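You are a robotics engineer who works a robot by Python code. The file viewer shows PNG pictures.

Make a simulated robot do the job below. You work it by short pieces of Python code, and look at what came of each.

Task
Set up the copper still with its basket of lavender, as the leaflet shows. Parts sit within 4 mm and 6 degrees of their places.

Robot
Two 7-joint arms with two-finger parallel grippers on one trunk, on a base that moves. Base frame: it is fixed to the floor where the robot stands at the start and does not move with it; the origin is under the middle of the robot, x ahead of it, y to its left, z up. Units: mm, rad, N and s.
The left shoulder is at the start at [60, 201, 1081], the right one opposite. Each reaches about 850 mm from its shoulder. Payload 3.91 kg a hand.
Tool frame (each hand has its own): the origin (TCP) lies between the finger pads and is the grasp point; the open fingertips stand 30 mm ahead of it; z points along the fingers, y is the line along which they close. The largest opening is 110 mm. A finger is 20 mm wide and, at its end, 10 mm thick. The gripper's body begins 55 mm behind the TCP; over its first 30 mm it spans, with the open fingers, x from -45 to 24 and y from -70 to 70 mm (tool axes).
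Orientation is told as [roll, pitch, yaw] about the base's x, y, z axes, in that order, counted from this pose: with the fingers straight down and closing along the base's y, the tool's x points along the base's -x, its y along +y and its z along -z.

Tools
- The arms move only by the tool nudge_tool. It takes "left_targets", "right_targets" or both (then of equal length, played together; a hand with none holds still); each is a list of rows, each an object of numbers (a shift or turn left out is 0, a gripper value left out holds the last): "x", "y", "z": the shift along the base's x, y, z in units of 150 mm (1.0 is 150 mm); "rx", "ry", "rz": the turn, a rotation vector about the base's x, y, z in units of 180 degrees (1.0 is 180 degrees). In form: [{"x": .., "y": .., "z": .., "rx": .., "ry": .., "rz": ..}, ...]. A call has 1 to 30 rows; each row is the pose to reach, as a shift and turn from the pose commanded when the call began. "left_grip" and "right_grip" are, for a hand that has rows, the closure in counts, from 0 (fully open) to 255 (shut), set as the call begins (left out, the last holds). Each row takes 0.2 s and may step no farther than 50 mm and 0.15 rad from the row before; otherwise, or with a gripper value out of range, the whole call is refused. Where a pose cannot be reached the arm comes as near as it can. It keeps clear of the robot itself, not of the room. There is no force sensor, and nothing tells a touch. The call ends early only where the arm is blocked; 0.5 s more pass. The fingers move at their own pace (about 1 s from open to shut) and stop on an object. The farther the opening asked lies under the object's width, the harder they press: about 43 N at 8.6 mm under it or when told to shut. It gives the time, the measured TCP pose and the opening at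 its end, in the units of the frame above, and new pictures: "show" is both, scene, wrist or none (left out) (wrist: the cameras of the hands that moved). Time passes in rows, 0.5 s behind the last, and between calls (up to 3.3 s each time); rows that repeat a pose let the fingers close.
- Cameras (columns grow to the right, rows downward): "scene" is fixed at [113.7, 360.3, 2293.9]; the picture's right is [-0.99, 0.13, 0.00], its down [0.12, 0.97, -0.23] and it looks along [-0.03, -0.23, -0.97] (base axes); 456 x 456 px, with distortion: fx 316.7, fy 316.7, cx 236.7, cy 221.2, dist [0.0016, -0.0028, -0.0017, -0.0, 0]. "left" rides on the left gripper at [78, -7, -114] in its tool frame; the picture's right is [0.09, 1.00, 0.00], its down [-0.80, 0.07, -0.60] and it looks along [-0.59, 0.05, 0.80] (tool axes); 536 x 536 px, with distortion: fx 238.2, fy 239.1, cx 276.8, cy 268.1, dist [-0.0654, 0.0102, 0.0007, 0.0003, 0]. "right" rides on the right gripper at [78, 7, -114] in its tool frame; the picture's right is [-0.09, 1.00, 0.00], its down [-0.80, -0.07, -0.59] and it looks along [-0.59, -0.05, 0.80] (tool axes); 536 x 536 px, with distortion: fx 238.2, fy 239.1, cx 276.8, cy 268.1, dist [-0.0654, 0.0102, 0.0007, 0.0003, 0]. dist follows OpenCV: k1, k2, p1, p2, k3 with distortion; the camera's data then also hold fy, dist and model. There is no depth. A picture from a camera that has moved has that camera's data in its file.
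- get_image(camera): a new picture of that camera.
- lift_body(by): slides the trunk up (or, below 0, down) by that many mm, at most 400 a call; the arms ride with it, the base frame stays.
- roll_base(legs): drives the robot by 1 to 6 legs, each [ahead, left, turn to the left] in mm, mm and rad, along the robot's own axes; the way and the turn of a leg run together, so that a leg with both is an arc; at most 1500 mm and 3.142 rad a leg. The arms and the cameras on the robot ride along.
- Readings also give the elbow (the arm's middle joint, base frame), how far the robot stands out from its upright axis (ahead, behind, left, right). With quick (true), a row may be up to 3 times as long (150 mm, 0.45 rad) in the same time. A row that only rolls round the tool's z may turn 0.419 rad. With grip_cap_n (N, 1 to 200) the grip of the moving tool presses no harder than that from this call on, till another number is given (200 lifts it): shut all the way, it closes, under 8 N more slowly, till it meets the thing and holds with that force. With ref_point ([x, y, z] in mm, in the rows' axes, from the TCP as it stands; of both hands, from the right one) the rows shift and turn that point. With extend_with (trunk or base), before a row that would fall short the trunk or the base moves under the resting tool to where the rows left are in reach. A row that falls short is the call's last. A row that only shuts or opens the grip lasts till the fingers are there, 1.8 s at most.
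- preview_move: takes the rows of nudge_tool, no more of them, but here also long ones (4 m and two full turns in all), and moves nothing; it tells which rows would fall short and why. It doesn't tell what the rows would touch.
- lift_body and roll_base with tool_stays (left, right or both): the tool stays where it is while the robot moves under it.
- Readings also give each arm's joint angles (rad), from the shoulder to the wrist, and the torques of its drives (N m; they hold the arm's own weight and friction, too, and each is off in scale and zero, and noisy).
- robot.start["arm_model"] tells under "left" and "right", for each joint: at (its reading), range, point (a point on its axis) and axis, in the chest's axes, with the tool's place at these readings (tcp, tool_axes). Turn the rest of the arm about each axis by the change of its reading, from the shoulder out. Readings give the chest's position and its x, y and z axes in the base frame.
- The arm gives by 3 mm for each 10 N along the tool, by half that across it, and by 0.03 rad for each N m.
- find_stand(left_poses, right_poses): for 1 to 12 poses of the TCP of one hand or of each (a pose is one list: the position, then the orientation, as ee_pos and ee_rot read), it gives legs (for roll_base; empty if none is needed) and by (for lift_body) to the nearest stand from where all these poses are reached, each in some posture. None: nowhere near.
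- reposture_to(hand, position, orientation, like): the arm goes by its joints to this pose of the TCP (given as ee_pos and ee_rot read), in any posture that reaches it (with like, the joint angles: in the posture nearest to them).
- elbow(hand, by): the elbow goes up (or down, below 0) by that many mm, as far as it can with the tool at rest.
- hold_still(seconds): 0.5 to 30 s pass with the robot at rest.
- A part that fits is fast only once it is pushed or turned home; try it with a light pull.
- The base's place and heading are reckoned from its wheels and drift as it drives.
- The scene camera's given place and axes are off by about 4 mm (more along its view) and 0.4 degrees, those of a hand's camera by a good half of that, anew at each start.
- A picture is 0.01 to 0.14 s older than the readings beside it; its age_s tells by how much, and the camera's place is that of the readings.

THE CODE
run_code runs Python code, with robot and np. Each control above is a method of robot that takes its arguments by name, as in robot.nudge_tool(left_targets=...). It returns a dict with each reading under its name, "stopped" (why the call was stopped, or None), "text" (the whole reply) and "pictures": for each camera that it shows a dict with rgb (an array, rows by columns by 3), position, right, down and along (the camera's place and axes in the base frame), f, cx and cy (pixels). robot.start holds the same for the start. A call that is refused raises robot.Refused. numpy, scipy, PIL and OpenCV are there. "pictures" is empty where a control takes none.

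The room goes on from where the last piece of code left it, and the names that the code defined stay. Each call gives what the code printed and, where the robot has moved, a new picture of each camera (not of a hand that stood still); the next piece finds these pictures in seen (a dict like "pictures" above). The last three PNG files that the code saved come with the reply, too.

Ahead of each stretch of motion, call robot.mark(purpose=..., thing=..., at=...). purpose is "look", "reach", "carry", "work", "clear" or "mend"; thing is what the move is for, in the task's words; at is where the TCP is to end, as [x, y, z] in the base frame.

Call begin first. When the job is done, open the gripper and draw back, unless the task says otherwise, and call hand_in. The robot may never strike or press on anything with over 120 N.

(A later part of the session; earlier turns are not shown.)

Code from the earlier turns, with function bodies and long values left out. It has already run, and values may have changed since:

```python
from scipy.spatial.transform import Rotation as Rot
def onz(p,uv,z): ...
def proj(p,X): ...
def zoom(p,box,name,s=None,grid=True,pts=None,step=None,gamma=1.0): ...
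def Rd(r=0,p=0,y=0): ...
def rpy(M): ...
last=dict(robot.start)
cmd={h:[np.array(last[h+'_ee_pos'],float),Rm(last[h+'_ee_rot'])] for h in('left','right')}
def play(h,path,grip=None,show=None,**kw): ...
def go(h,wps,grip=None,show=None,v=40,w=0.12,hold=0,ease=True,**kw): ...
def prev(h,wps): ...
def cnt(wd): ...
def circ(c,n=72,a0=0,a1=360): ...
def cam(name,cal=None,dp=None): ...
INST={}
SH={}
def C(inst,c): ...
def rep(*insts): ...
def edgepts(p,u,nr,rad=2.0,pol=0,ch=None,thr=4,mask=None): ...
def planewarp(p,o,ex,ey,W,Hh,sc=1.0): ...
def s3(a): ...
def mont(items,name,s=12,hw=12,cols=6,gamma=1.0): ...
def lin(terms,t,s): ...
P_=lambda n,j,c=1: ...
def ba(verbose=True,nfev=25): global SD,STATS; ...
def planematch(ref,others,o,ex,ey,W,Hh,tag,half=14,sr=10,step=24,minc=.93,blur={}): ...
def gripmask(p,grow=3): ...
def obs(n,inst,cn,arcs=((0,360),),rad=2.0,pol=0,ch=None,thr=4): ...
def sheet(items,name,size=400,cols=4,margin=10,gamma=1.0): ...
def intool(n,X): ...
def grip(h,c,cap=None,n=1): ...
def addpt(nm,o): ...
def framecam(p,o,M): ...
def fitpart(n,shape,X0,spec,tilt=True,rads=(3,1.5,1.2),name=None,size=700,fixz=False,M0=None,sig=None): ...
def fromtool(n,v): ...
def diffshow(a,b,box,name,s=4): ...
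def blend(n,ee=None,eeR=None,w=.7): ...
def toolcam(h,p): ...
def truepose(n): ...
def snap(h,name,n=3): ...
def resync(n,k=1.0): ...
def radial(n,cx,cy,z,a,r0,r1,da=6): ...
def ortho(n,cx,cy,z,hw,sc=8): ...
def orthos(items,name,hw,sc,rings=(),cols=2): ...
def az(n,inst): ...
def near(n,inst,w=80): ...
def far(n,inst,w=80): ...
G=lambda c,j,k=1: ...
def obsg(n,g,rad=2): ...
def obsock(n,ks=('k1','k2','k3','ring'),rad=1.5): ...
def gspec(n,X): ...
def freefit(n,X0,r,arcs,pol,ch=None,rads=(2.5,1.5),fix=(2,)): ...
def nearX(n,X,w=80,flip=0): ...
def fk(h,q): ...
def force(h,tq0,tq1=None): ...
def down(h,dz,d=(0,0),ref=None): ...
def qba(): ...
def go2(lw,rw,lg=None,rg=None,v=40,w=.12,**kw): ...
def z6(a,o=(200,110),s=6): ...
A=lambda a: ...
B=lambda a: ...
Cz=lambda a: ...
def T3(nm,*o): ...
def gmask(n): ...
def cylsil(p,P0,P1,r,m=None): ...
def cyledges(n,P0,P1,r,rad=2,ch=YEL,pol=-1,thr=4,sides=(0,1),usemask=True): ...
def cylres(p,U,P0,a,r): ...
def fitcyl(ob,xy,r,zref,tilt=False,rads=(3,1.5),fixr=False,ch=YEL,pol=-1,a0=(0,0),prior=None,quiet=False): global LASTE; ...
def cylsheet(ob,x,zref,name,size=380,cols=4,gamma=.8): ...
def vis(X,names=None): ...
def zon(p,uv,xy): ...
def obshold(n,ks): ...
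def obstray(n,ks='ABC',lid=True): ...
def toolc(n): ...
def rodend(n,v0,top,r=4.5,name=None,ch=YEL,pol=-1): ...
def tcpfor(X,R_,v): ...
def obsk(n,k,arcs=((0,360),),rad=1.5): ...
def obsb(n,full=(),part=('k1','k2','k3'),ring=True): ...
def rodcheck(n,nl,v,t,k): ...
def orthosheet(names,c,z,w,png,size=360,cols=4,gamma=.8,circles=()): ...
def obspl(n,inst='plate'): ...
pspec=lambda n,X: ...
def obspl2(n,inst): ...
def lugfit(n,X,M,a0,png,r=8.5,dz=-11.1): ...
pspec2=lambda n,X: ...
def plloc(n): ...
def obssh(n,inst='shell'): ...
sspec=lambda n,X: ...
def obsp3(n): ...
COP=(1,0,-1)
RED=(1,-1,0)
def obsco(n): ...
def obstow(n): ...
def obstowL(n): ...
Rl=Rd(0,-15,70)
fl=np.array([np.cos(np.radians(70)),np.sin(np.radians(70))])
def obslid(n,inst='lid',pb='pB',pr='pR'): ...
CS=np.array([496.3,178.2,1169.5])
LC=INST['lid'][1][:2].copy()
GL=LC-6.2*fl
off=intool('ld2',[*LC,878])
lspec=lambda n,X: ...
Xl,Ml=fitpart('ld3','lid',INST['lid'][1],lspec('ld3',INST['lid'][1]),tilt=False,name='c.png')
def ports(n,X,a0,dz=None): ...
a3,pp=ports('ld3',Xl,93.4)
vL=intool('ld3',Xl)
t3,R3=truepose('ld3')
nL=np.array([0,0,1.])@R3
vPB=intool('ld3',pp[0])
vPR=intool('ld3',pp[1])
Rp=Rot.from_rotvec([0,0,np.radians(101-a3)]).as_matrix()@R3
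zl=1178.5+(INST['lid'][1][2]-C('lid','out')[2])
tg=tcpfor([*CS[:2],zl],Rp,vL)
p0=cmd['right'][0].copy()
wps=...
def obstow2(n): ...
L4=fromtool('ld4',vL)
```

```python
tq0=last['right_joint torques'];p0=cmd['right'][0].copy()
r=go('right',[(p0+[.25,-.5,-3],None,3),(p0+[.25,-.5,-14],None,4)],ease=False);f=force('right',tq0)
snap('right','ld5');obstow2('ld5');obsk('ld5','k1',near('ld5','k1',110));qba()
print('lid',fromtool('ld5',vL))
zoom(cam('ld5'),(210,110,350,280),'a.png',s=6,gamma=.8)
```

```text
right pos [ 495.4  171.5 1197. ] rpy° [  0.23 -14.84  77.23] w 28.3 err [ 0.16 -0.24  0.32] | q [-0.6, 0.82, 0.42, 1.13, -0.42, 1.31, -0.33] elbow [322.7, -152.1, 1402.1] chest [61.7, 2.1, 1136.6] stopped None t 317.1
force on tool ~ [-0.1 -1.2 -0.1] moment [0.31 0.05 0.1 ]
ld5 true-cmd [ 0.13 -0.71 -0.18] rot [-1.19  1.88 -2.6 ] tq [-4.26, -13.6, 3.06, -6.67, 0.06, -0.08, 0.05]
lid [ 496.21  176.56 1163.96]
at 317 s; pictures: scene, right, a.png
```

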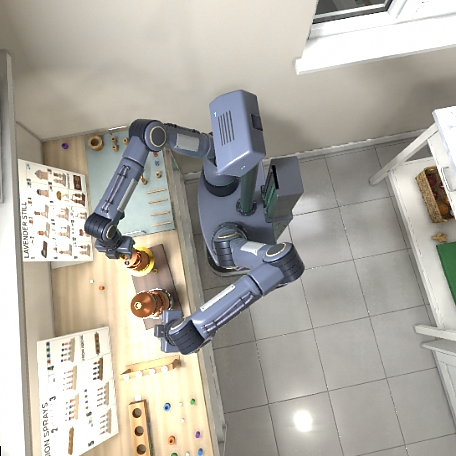

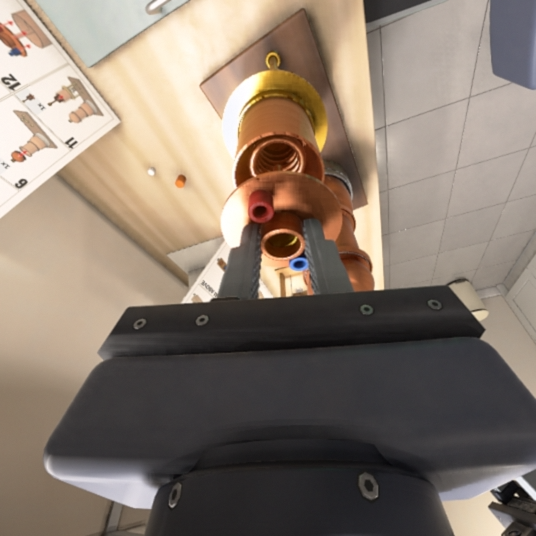

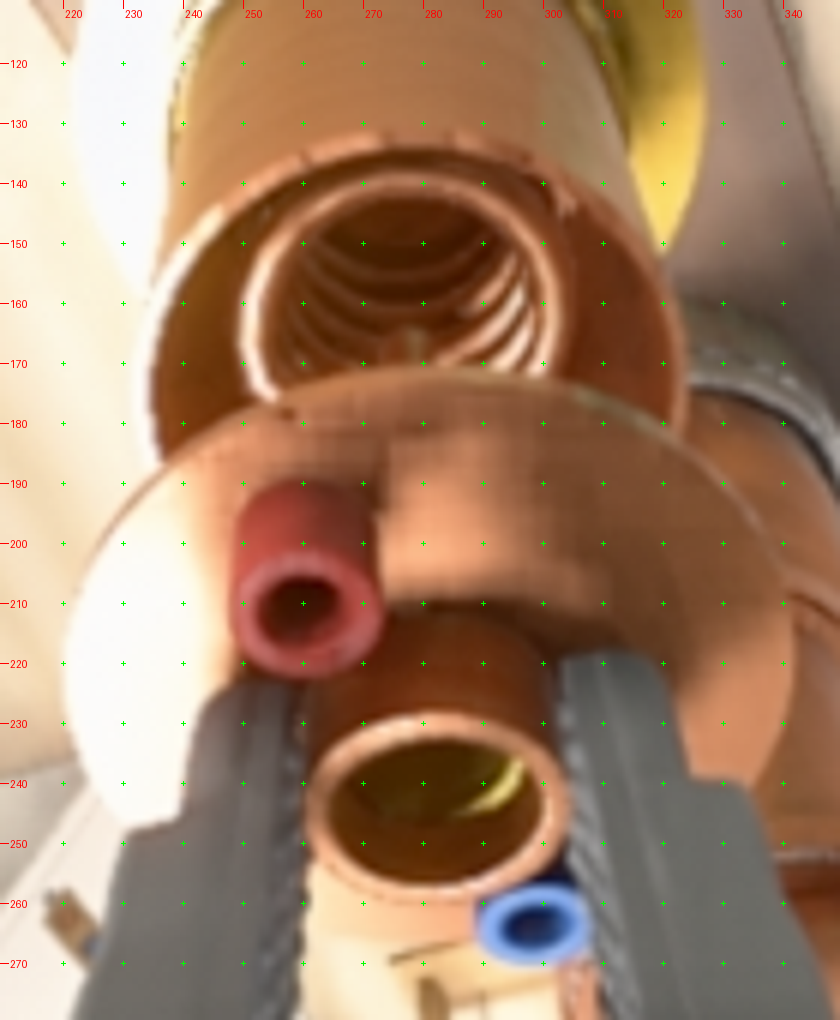

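```python
p0=cmd['right'][0].copy()
r=go('right',[(p0+[.2,1.3,-6],None,5),(p0+[.3,1.6,-34],None,8),(p0+[.3,1.6,-51],None,9)],ease=False);f=force('right',tq0)
snap('right','ld6');snap('left','lp21')
a=az('ld6','plate3');obs('ld6','plate3','out',arcs=((a-100,a+100),),pol=0,rad=2);obsk('ld6','k1',near('ld6','k1',110));obstowL('lp21');qba()
L6=fromtool('ld6',vL);print('lid',L6,'normal',truepose('ld6')[1]@nL*1000,'shell',INST['shell2'][1]);d=fromtool('ld6',vPB)-fromtool('ld6',vPR);print('az',np.degrees(np.arctan2(d[1],d[0])))
for n,png,box,s in(('ld6','a.png',(210,120,350,300),6),('lp21','b.png',(85,160,175,250),11)):
    p=cam(n);u=np.vstack([proj(p,circ(C('shell2',c),70)) for c in('top',)]+[proj(p,circ([*L6,41],70)),proj(p,circ([*CS,10.4],24))])
    zoom(p,box,png,s=s,pts=u,grid=False,gamma=.8)
```

```text
right pos [ 495.1  173.2 1143.3] rpy° [  0.23 -14.84  77.23] w 28.3 err [-0.44 -0.14 -2.38] | q [-0.56, 0.85, 0.43, 1.25, -0.46, 1.17, -0.3] elbow [335.2, -146.1, 1391.1] chest [61.7, 2.2, 1136.3] stopped None t 319.0
force on tool ~ [2.6 0.9 0.5] moment [-0.28  0.54  0.18]
ld6 true-cmd [-0.57 -0.55 -2.3 ] rot [-1.53  1.61 -2.26] tq [-4.15, -14.6, 3.58, -5.92, 0.15, -0.22, 0.04]
lp21 true-cmd [-0.18  0.71 -1.13] rot [-0.23 -4.29  0.82] tq [0.49, -0.28, 3.11, -5.88, 0.21, -0.44, -0.04]
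lid [ 496.32  178.56 1111.06] normal [   1.57    1.24 1000.  ] shell [ 496.44  178.58 1097.86]
az 100.86495355162994
at 319 s; pictures: scene, right, a.png, b.png
```

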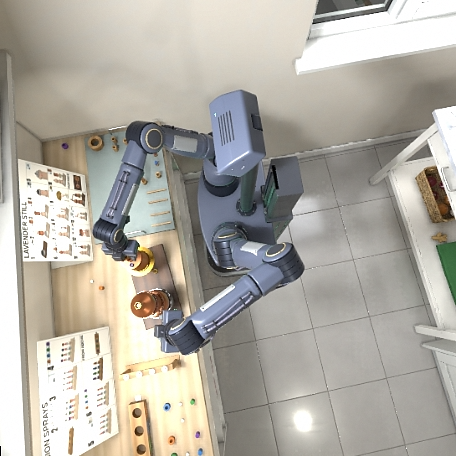

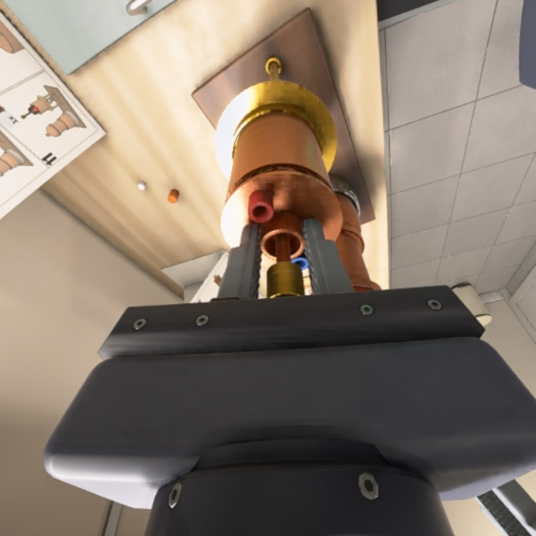

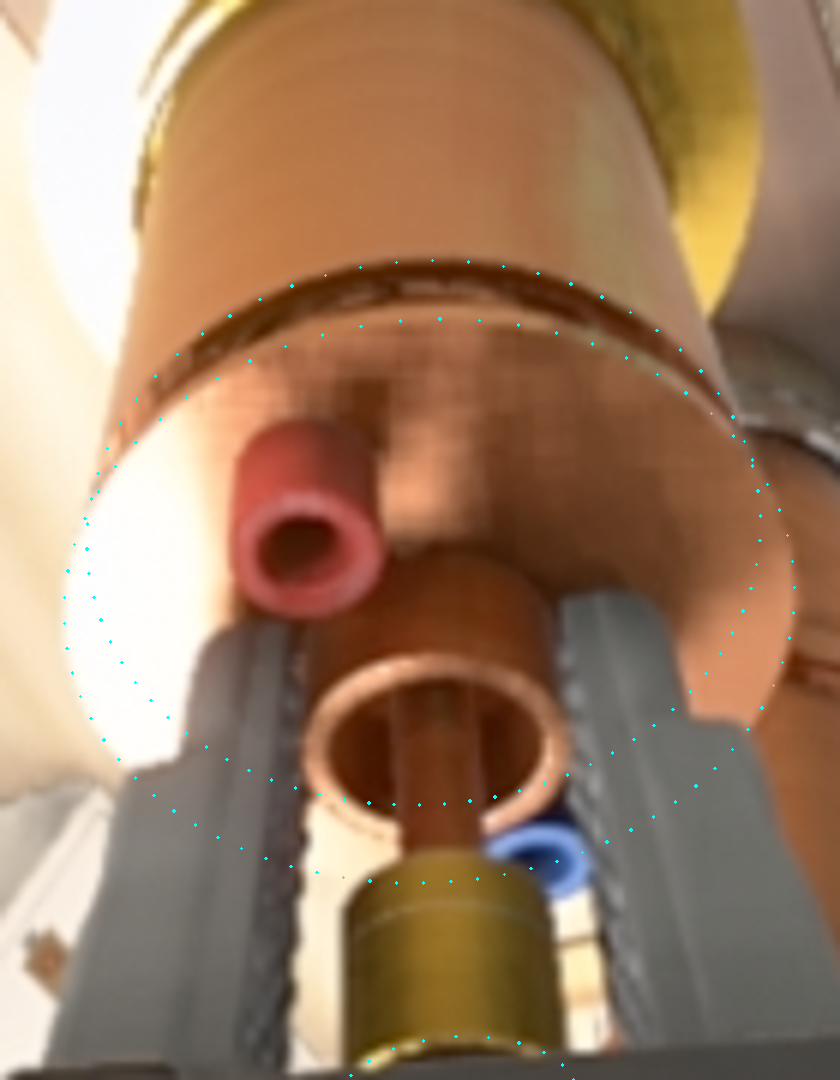

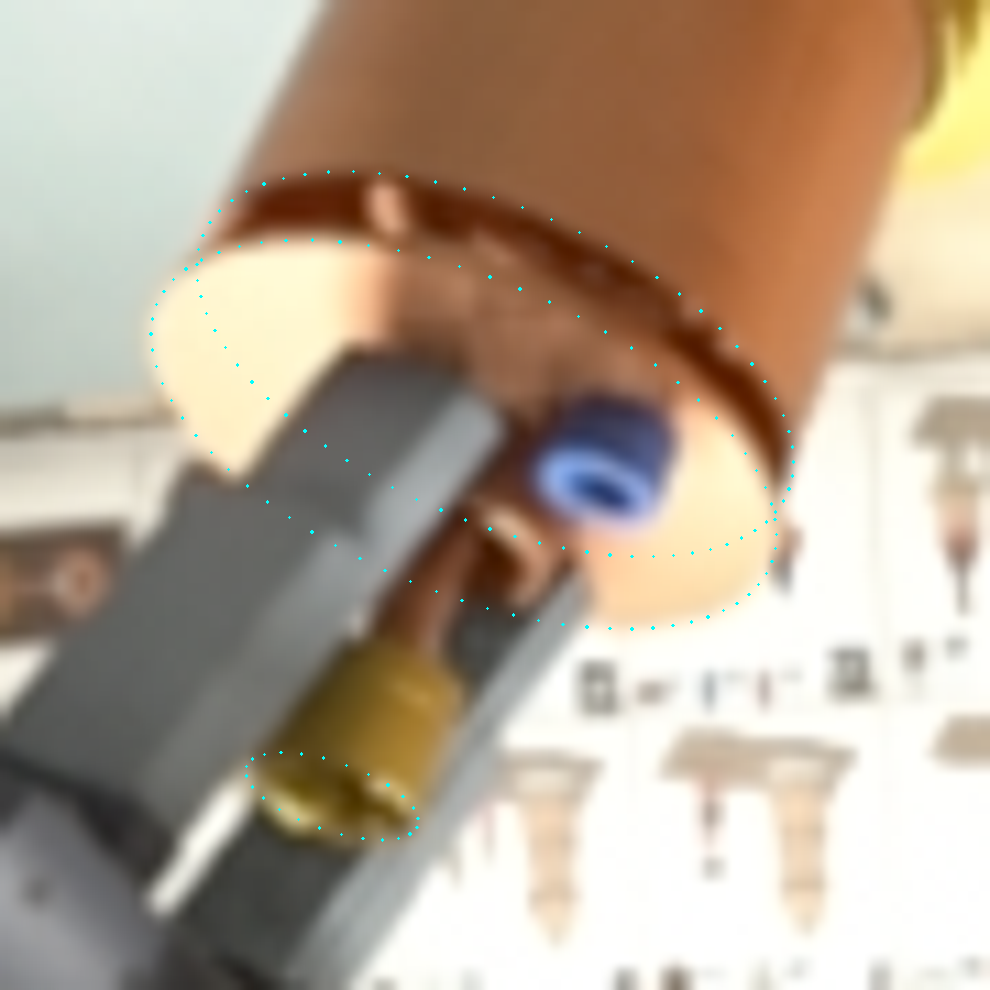

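```python
robot.mark(purpose='work',thing='lid: press home',at=[495,173,1133])
tq0=last['right_joint torques'];p0=cmd['right'][0].copy()
r=go('right',[(p0+[.1,0,-16],None,4)],ease=False);f=force('right',tq0)
snap('right','ld7');snap('left','lp22')
def obspk(n):
    a=az(n,'plate3');obs(n,'plate3','out',arcs=((a-100,a+100),),pol=0,rad=2);obsk(n,'k1',near(n,'k1',110))
obspk('ld7');obstowL('lp22');qba()
L7=fromtool('ld7',vL);print('lid',L7,'normal',truepose('ld7')[1]@nL*1000)
X7,M7=fitpart('ld7','lid',L7,{'hin':(1,None,None),'out':(0,nearX('ld7',L7,100),None)},tilt=False)
diffshow('ld6','ld7',(210,120,350,300),'a.png',4);zoom(cam('lp22'),(85,160,175,250),'b.png',s=10,grid=False)
```

```text
right pos [ 494.8  173.4 1132.5] rpy° [  0.17 -15.01  77.29] w 28.3 err [-0.84  0.06  2.82] | q [-0.56, 0.86, 0.42, 1.27, -0.47, 1.13, -0.3] elbow [341.0, -149.0, 1387.7] chest [61.3, 1.8, 1136.5] stopped None t 320.1
force on tool ~ [-1.2 -1.4  8. ] moment [ 0.07 -0.16 -0.09]
ld7 true-cmd [-0.68 -0.27  3.18] rot [ 1.59  0.02 -1.6 ] tq [-3.14, -10.27, 2.35, -3.89, 0.06, -0.02, -0.01]
lp22 true-cmd [-0.67  0.55 -1.02] rot [-0.19 -4.37  0.86] tq [0.23, 0.69, 2.71, -6.07, 0.32, -0.56, -0.13]
lid [ 496.6   178.47 1100.31] normal [  -0.77   -1.31 1000.  ]
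ld7 lid world [ 496.71  178.64 1100.26] tool [ 2.21 -0.12 32.77] axis [   0.   -0. 1000.] med 0.11 {'hin': 24, 'out': 57}
at 320 s; pictures: scene, right, a.png, b.png
```

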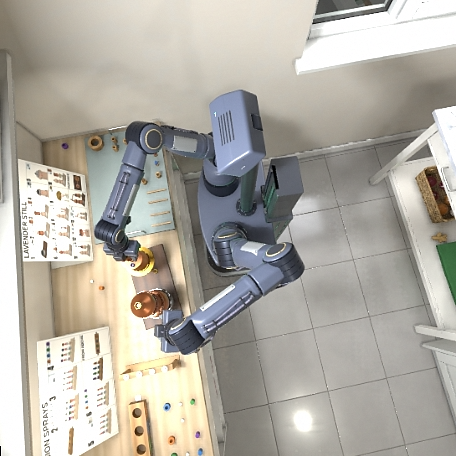

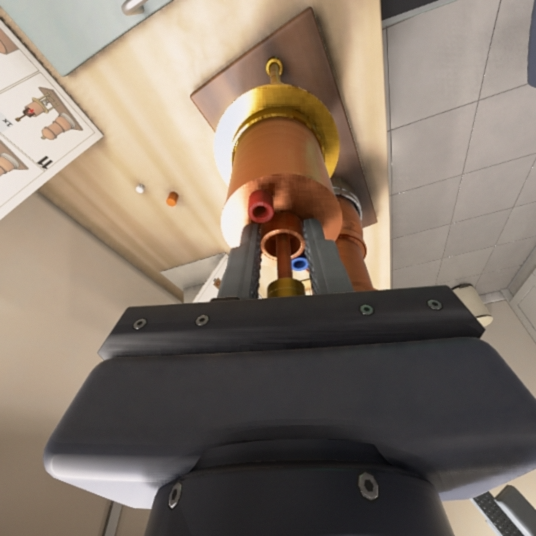

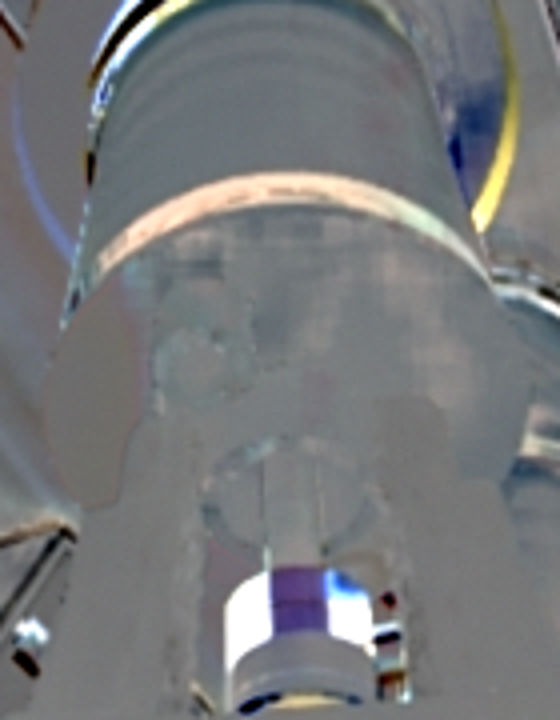

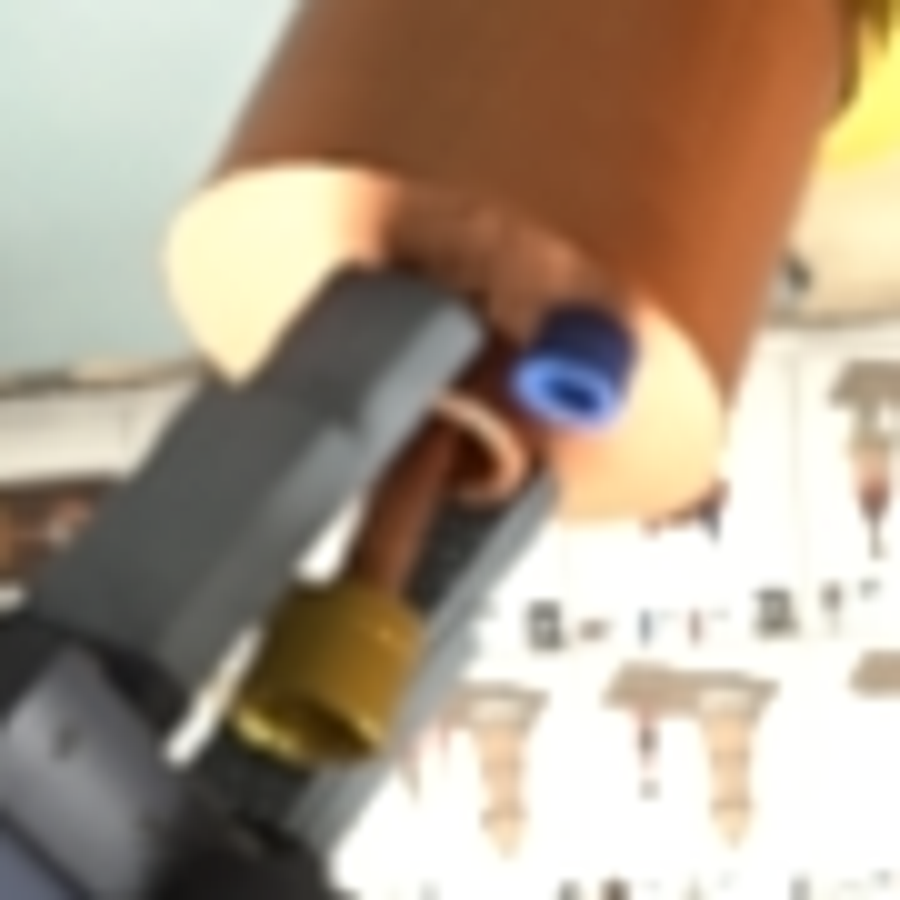

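```python
robot.mark(purpose='work',thing='lid: press home and light pull',at=[495,173,1134.5])
p0=cmd['right'][0].copy();R_=cmd['right'][1]
r=play('right',[(p0+[0,0,-3],R_),(p0+[0,0,-3.5],R_),(p0+[0,0,2],R_),(p0+[0,0,7.3],R_)]);f=force('right',tq0)
snap('right','ld8');snap('left','lp23');obspk('ld8');obstowL('lp23');qba()
print('lid',fromtool('ld8',vL))
diffshow('ld7','ld8',(210,70,350,300),'a.png',4);diffshow('lp22','lp23',(85,120,195,250),'b.png',7)
```

```text
right pos [ 497.   174.7 1136.8] rpy° [  0.23 -14.73  77.35] w 28.3 err [ 1.36  1.36 -0.18] | q [-0.56, 0.86, 0.42, 1.26, -0.46, 1.15, -0.3] elbow [337.1, -148.5, 1387.1] chest [61.7, 2.1, 1136.2] stopped None t 321.3
force on tool ~ [-0.6 -0.9 -1.1] moment [ 0.31 -0.22 -0.1 ]
ld8 true-cmd [ 0.72  0.59 -0.44] rot [-2.96  2.09 -0.94] tq [-4.54, -14.46, 3.72, -6.31, 0.19, -0.08, -0.02]
lp23 true-cmd [-0.16  0.92 -1.15] rot [-0.28 -4.25  0.86] tq [0.3, 0.29, 2.8, -5.95, 0.28, -0.52, -0.07]
lid [ 497.24  179.68 1104.05]
at 321 s; pictures: scene, right, a.png, b.png
```

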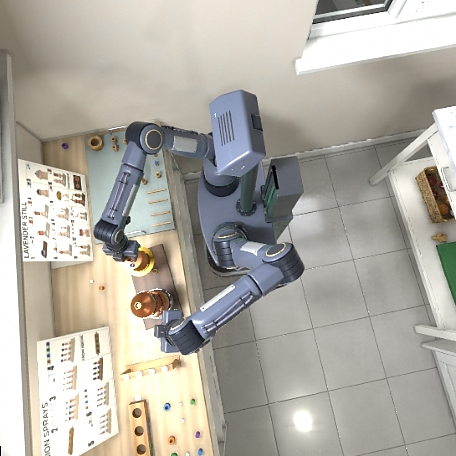

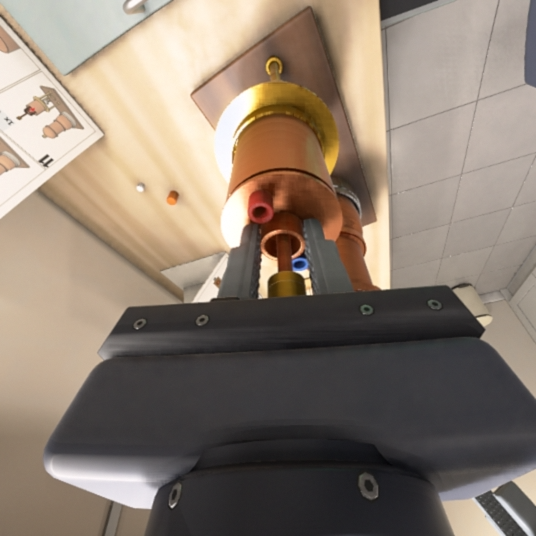

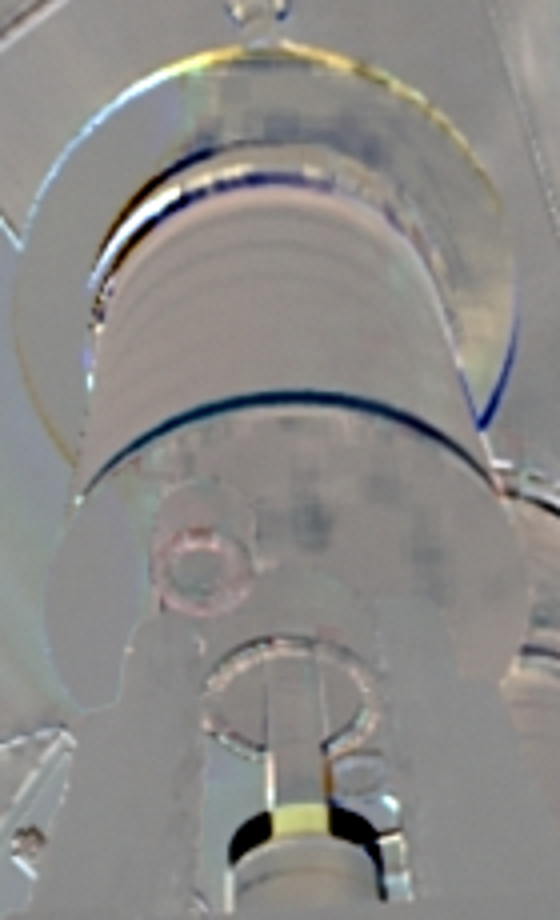

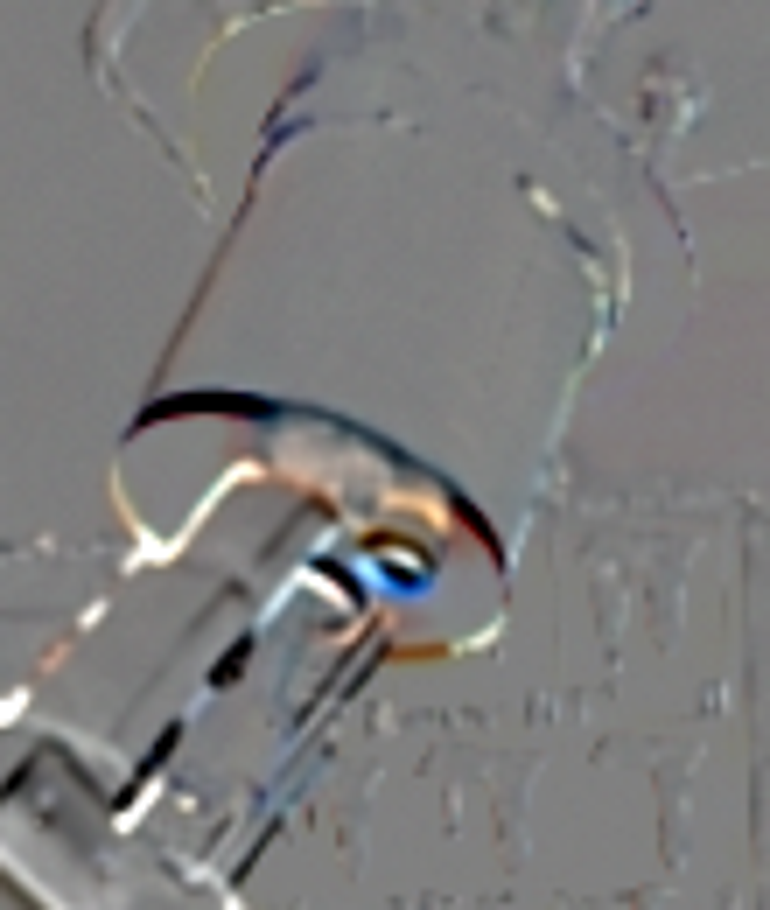

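```python
robot.mark(purpose='carry',thing='lid onto the shell',at=[495.5,173,1133])
f=down('right',5.2,(-.2,-1.2),ref=tq0)
robot.mark(purpose='clear',thing='lid',at=[490,150,1215])
grip('right',cnt(42),cap=30)
snap('right','ld9');obspk('ld9');qba()
X9,M9=fitpart('ld9','lid',fromtool('ld9',vL),{'hin':(1,nearX('ld9',L7,80),None),'out':(0,nearX('ld9',L7,100),None)},tilt=False)
print(vis(np.array([420,-292,900.])));print(vis(np.array([422,-337,900.])))
zoom(cam('ld1'),(466,55,536,200),'a.png',s=8,gamma=.75)
zoom(cam('fn1'),(40,140,260,300),'b.png',s=6,gamma=.75)
zoom(cam('fn2'),(20,190,260,330),'c.png',s=6,gamma=.75)
```

```text
right pos [ 494.9  172.4 1133.7] rpy° [  0.11 -14.84  77.35] w 28.3 err [-0.54  0.26  1.92] | q [-0.56, 0.86, 0.42, 1.27, -0.47, 1.13, -0.3] elbow [339.5, -150.0, 1389.6] chest [61.6, 2.1, 1136.4] stopped None t 321.9
moved -3.1
force on tool ~ [-0.3  0.3  2.1] moment [ 0.14 -0.06 -0.01]
right pos [ 494.6  172.9 1133.5] rpy° [  0.11 -14.73  77.35] w 42.5 err [-0.84  0.76  1.72] | q [-0.56, 0.86, 0.42, 1.27, -0.47, 1.14, -0.3] elbow [339.5, -150.0, 1389.6] chest [61.5, 2.1, 1136.3] stopped None t 322.6
ld9 true-cmd [-0.57  0.47  1.43] rot [-3.22  0.53 -1.13] tq [-3.51, -12.95, 2.83, -5.5, 0.0, -0.01, 0.02]
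ld9 lid world [ 497.58  178.1  1101.18] tool [ 2.14 -1.38 32.13] axis [   0.   -0. 1000.] med 0.15 {'hin': 13, 'out': 52}
[('fn1', 169, 143, 54), ('fn2', 169, 143, 54), ('fn3', 195, 142, 58), ('sv3', 221, 60, 44), ('g2b', 223, 108, 29), ('g2a', 224, 108, 30), ('ld1', 230, -50, 35), ('r2', 362, -140, 71), ('r3', 362, -141, 72), ('r0', 412, 162, 59), ('r1', 438, 155, 69), ('l0', 459, 111, 45), ('hob1b', 679, 87, 22)]
[('fn1', 190, 127, 46), ('fn2', 191, 128, 46), ('fn3', 215, 127, 51), ('g2b', 261, 105, 25), ('g2a', 262, 105, 25), ('r2', 357, -163, 74), ('r3', 357, -164, 75), ('r0', 422, 151, 57), ('r1', 447, 142, 66), ('l0', 490, 109, 41)]
at 323 s; pictures: scene, right, a.png, b.png, c.png
```

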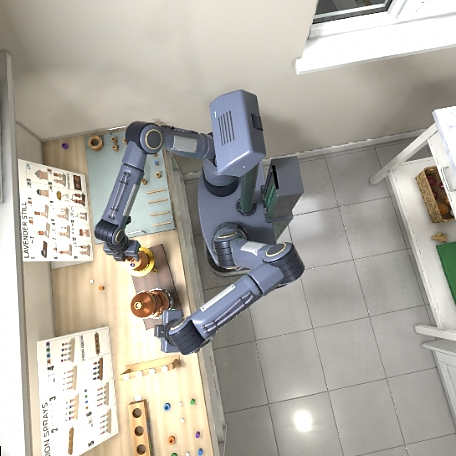

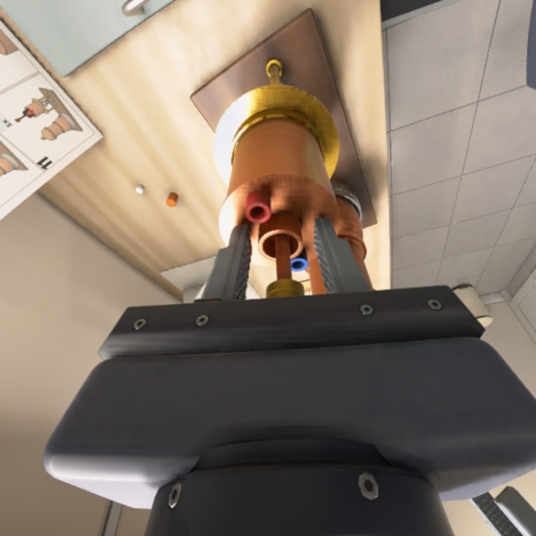

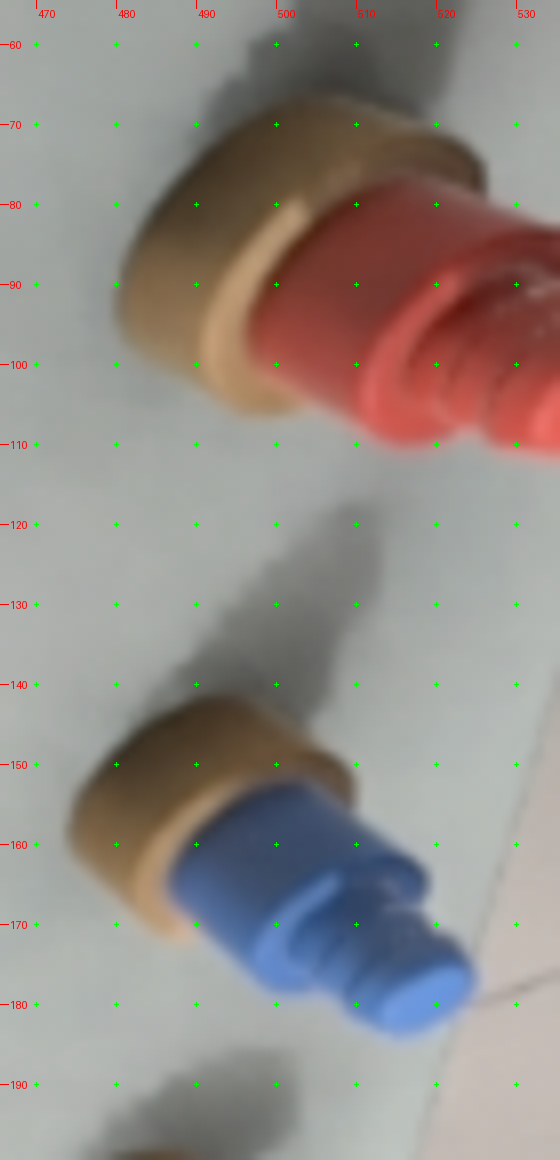

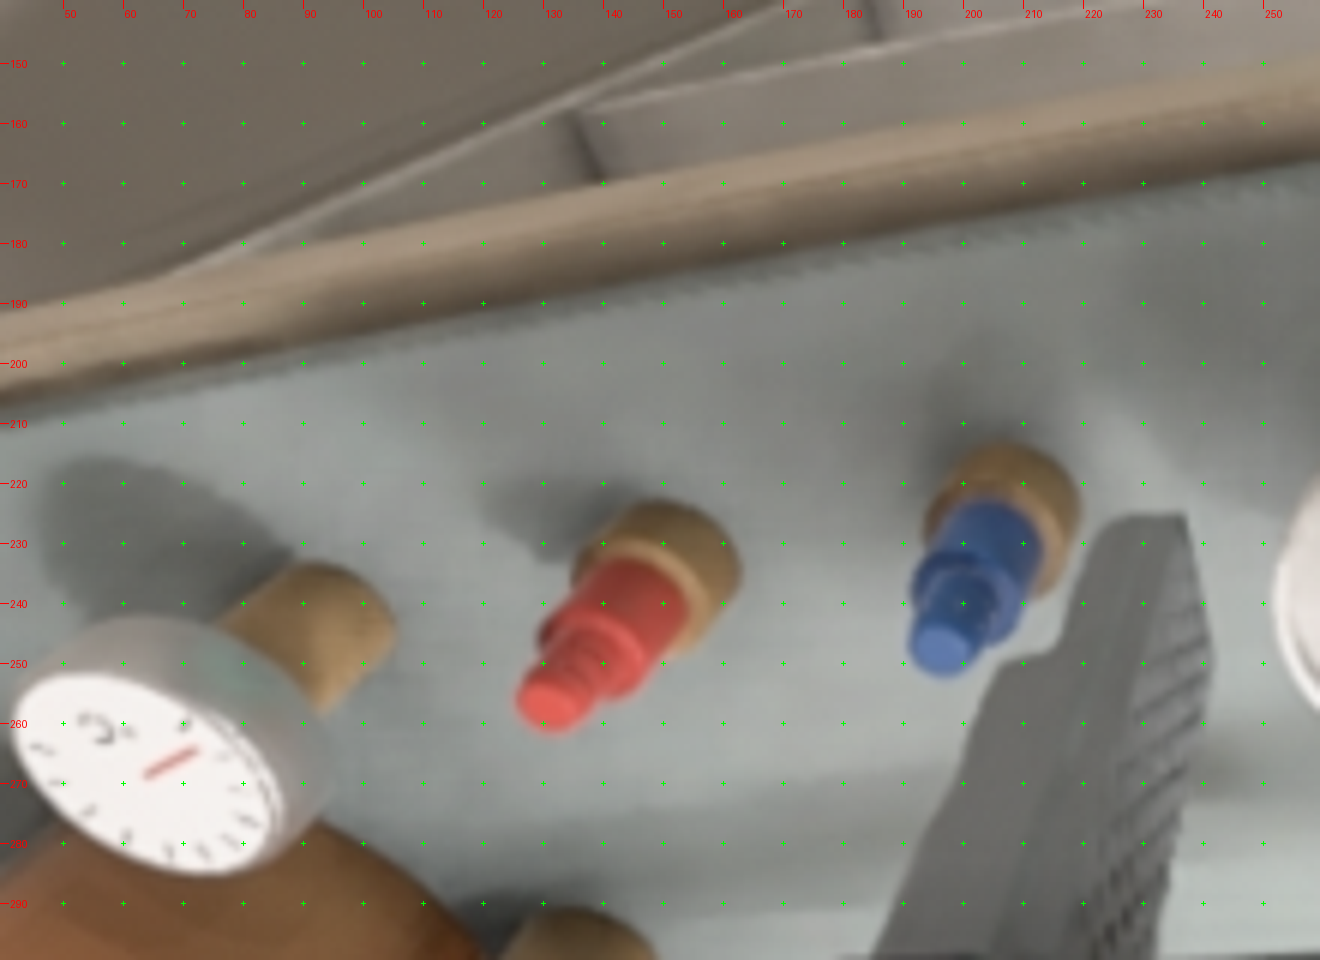

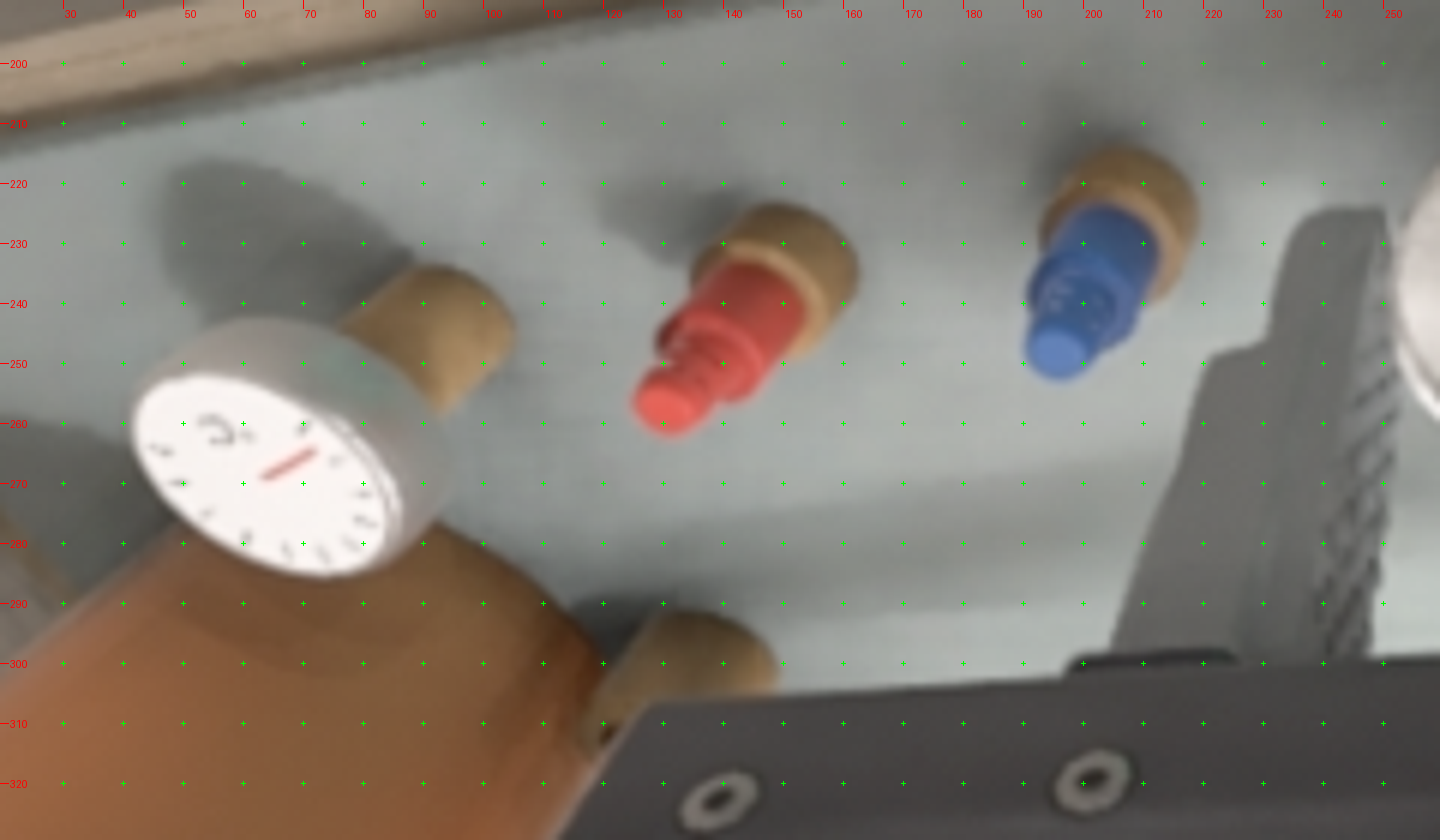

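```python
NB=T3('blue top',('fn1',(196.3,247.7)),('ld1',(518.6,178.8)),('fn2',(195.9,248.0)))
NR=onz(cam('fn1'),(131.3,257.2),NB[2]);print(NR)
for nm,X in(('nB',NB),('nR',NR)):
    INST[nm]=['nip',X.copy()]
SH[('nip','top')]=np.array([0,4.5]);SH[('nip','sh')]=np.array([-16.,7.3]);SH[('nip','base')]=np.array([-29.,7.3]);SH[('nip','htop')]=np.array([-29,10.]);SH[('nip','hbot')]=np.array([860.5-NB[2],10.])
sheet([('fn1','nB'),('ld1','nB'),('g2a','nB'),('sv3','nB'),('fn1','nR'),('ld1','nR'),('g2a','nR'),('fn3','nR')],'a.png',size=390,gamma=.75,margin=6)
```

```text
blue top [ 420.12 -295.16  898.9 ] [[-0.8, -0.2], [-0.1, 0.1], [0.7, 0.2]]
[ 423.49 -343.98  898.9 ]
at 323 s; pictures: a.png
```

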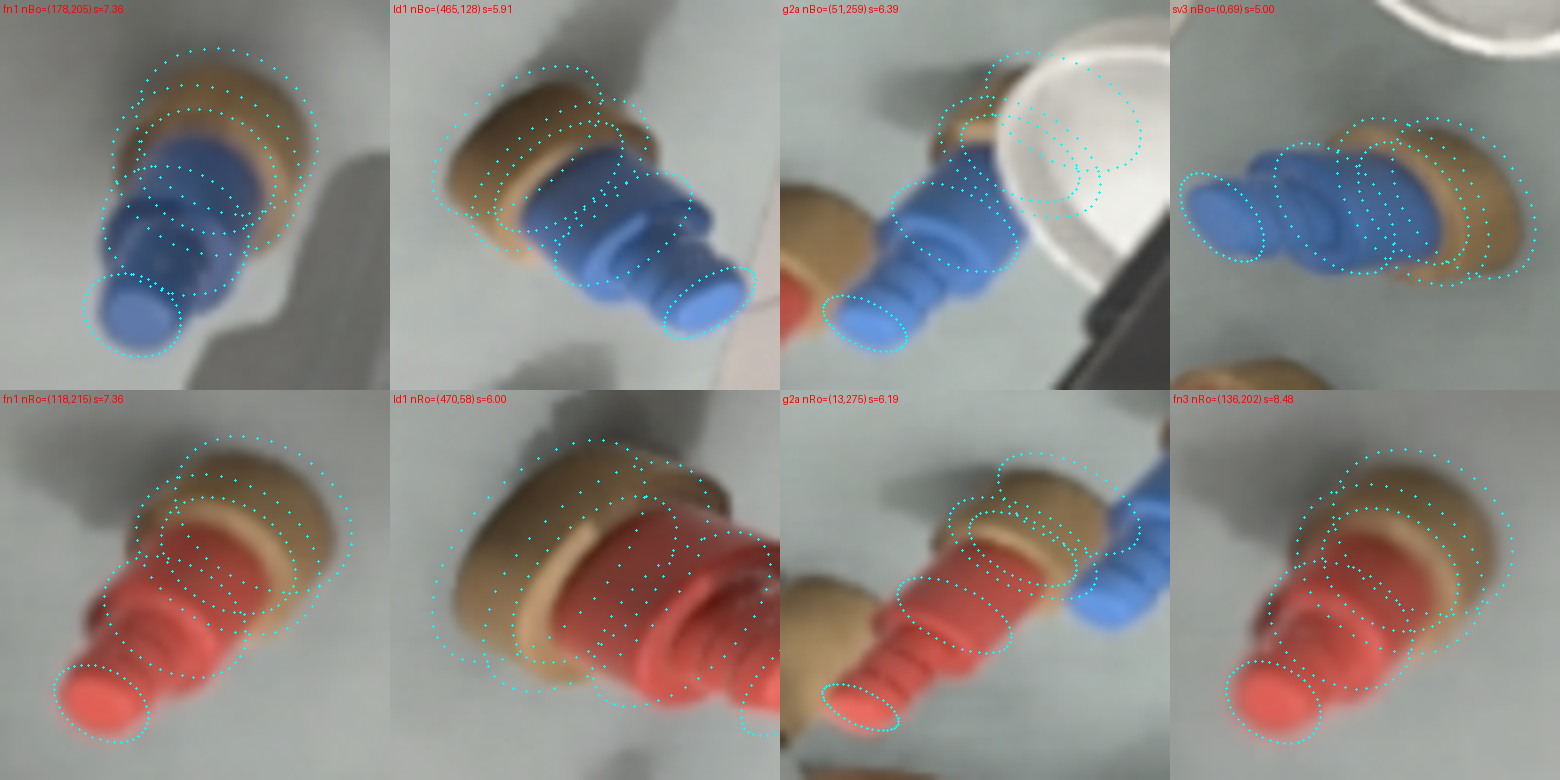

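```python
SH[('nip','top')]=np.array([0,3.7]);SH[('nip','sh')]=np.array([-12.,7.]);SH[('nip','base')]=np.array([-24.,7.]);SH[('nip','htop')]=np.array([-24.,9.5]);SH[('nip','hbot')]=np.array([861.5-NB[2],9.3])
BLU=(-1,0,1)
def obsnip(n,k,rad=2,hold=True):
    ch=BLU if k=='nB' else RED
    obs(n,k,'base',arcs=near(n,k,75),pol=-1,rad=rad,ch=ch)
    if hold: obs(n,k,'hbot',arcs=near(n,k,70),pol=-1,rad=rad,ch=COP)
    obs(n,k,'top',arcs=far(n,k,55),pol=-1,rad=rad,ch=ch)
    a=az(n,k);obs(n,k,'sh',arcs=((a+85,a+125),(a-125,a-85)),pol=-1,rad=rad,ch=ch)
for it in range(2):
    for n,k in(('fn1','nB'),('fn2','nB'),('fn3','nB'),('ld1','nB'),('sv3','nB'),('fn1','nR'),('fn2','nR'),('fn3','nR'),('ld1','nR'),('g2a','nR')): obsnip(n,k,2.5-it*.8)
    qba()
rep('nB','nR')
sheet([('fn1','nB'),('ld1','nB'),('g2a','nB'),('sv3','nB'),('fn1','nR'),('ld1','nR'),('g2a','nR'),('fn3','nR')],'a.png',size=390,gamma=.75,margin=6)
```

```text
few edges fn1 nB top
few edges ld1 nR top
few edges fn1 nB top
few edges ld1 nR top
nB xy [ 420.42 -294.91] sd [0.18 0.19] {'top': (899.8, 3.2), 'sh': (887.7, 6.5), 'base': (874.5, 6.6), 'htop': (875.8, 9.5), 'hbot': (862.4, 8.9)}
nR xy [ 423.5  -344.66] sd [0.19 0.21] {'top': (899.9, 3.2), 'sh': (887.7, 6.5), 'base': (874.6, 6.6), 'htop': (875.9, 9.5), 'hbot': (862.4, 8.9)}
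at 323 s; pictures: a.png
```

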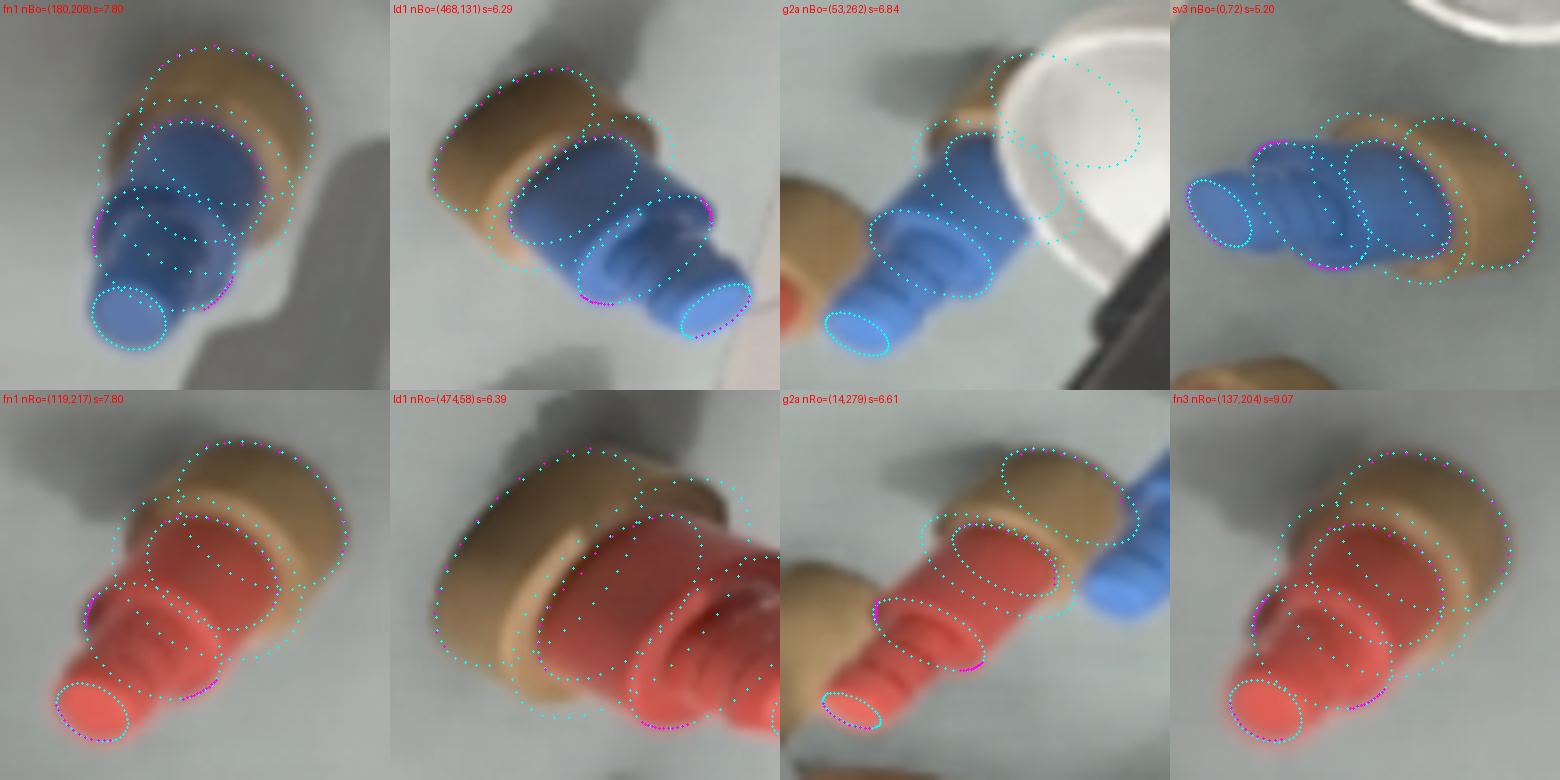

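```python
print(vis(np.array([484,-240,940.])));print(vis(np.array([484,-196,900.])));print(vis(np.array([484,-375,900.])))
zoom(cam('ld1'),(340,20,470,310),'a.png',s=4,gamma=.75)
zoom(cam('sv3'),(0,0,536,536),'b.png',s=2,gamma=.75)
zoom(cam('g1a'),(0,0,536,536),'c.png',s=2,gamma=.75)
```

```text
[('sv1', 82, 73, 48), ('sv4', 110, 80, 38), ('sv5', 115, 80, 40), ('sv3', 143, 80, 53), ('bas1', 169, 84, 45), ('r0', 411, 177, 50), ('l0', 421, 126, 42), ('r1', 422, 176, 61)]
[('sv1', 103, 27, 80), ('sv4', 116, 70, 67), ('sv5', 123, 70, 68), ('sv3', 161, 70, 74), ('bas1', 177, 81, 65), ('pl1', 203, 95, 51), ('pl4', 230, 95, 55), ('g1b', 242, 129, 27), ('g1a', 268, 129, 37), ('pot1', 373, 61, 43), ('r2', 411, -132, 56), ('r3', 411, -132, 57), ('l0', 427, 132, 49), ('r0', 443, -172, 53), ('r1', 459, -170, 63)]
[('ld3', 123, -49, 48), ('ld2', 124, -49, 48), ('sh2', 150, 152, 73), ('sh3', 150, 153, 73), ('ld1', 157, -49, 58), ('rc2', 159, -157, 79), ('rc3', 159, -157, 79), ('sh1', 207, 148, 77), ('sv1', 213, 85, 28), ('rc1', 214, -166, 82), ('fn3', 263, 134, 39), ('sv3', 268, 86, 35), ('r2', 376, 175, 66), ('r3', 377, 174, 66), ('r0', 465, 150, 49), ('r1', 480, 144, 58), ('l0', 536, 115, 37)]
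at 323 s; pictures: a.png, b.png, c.png
```

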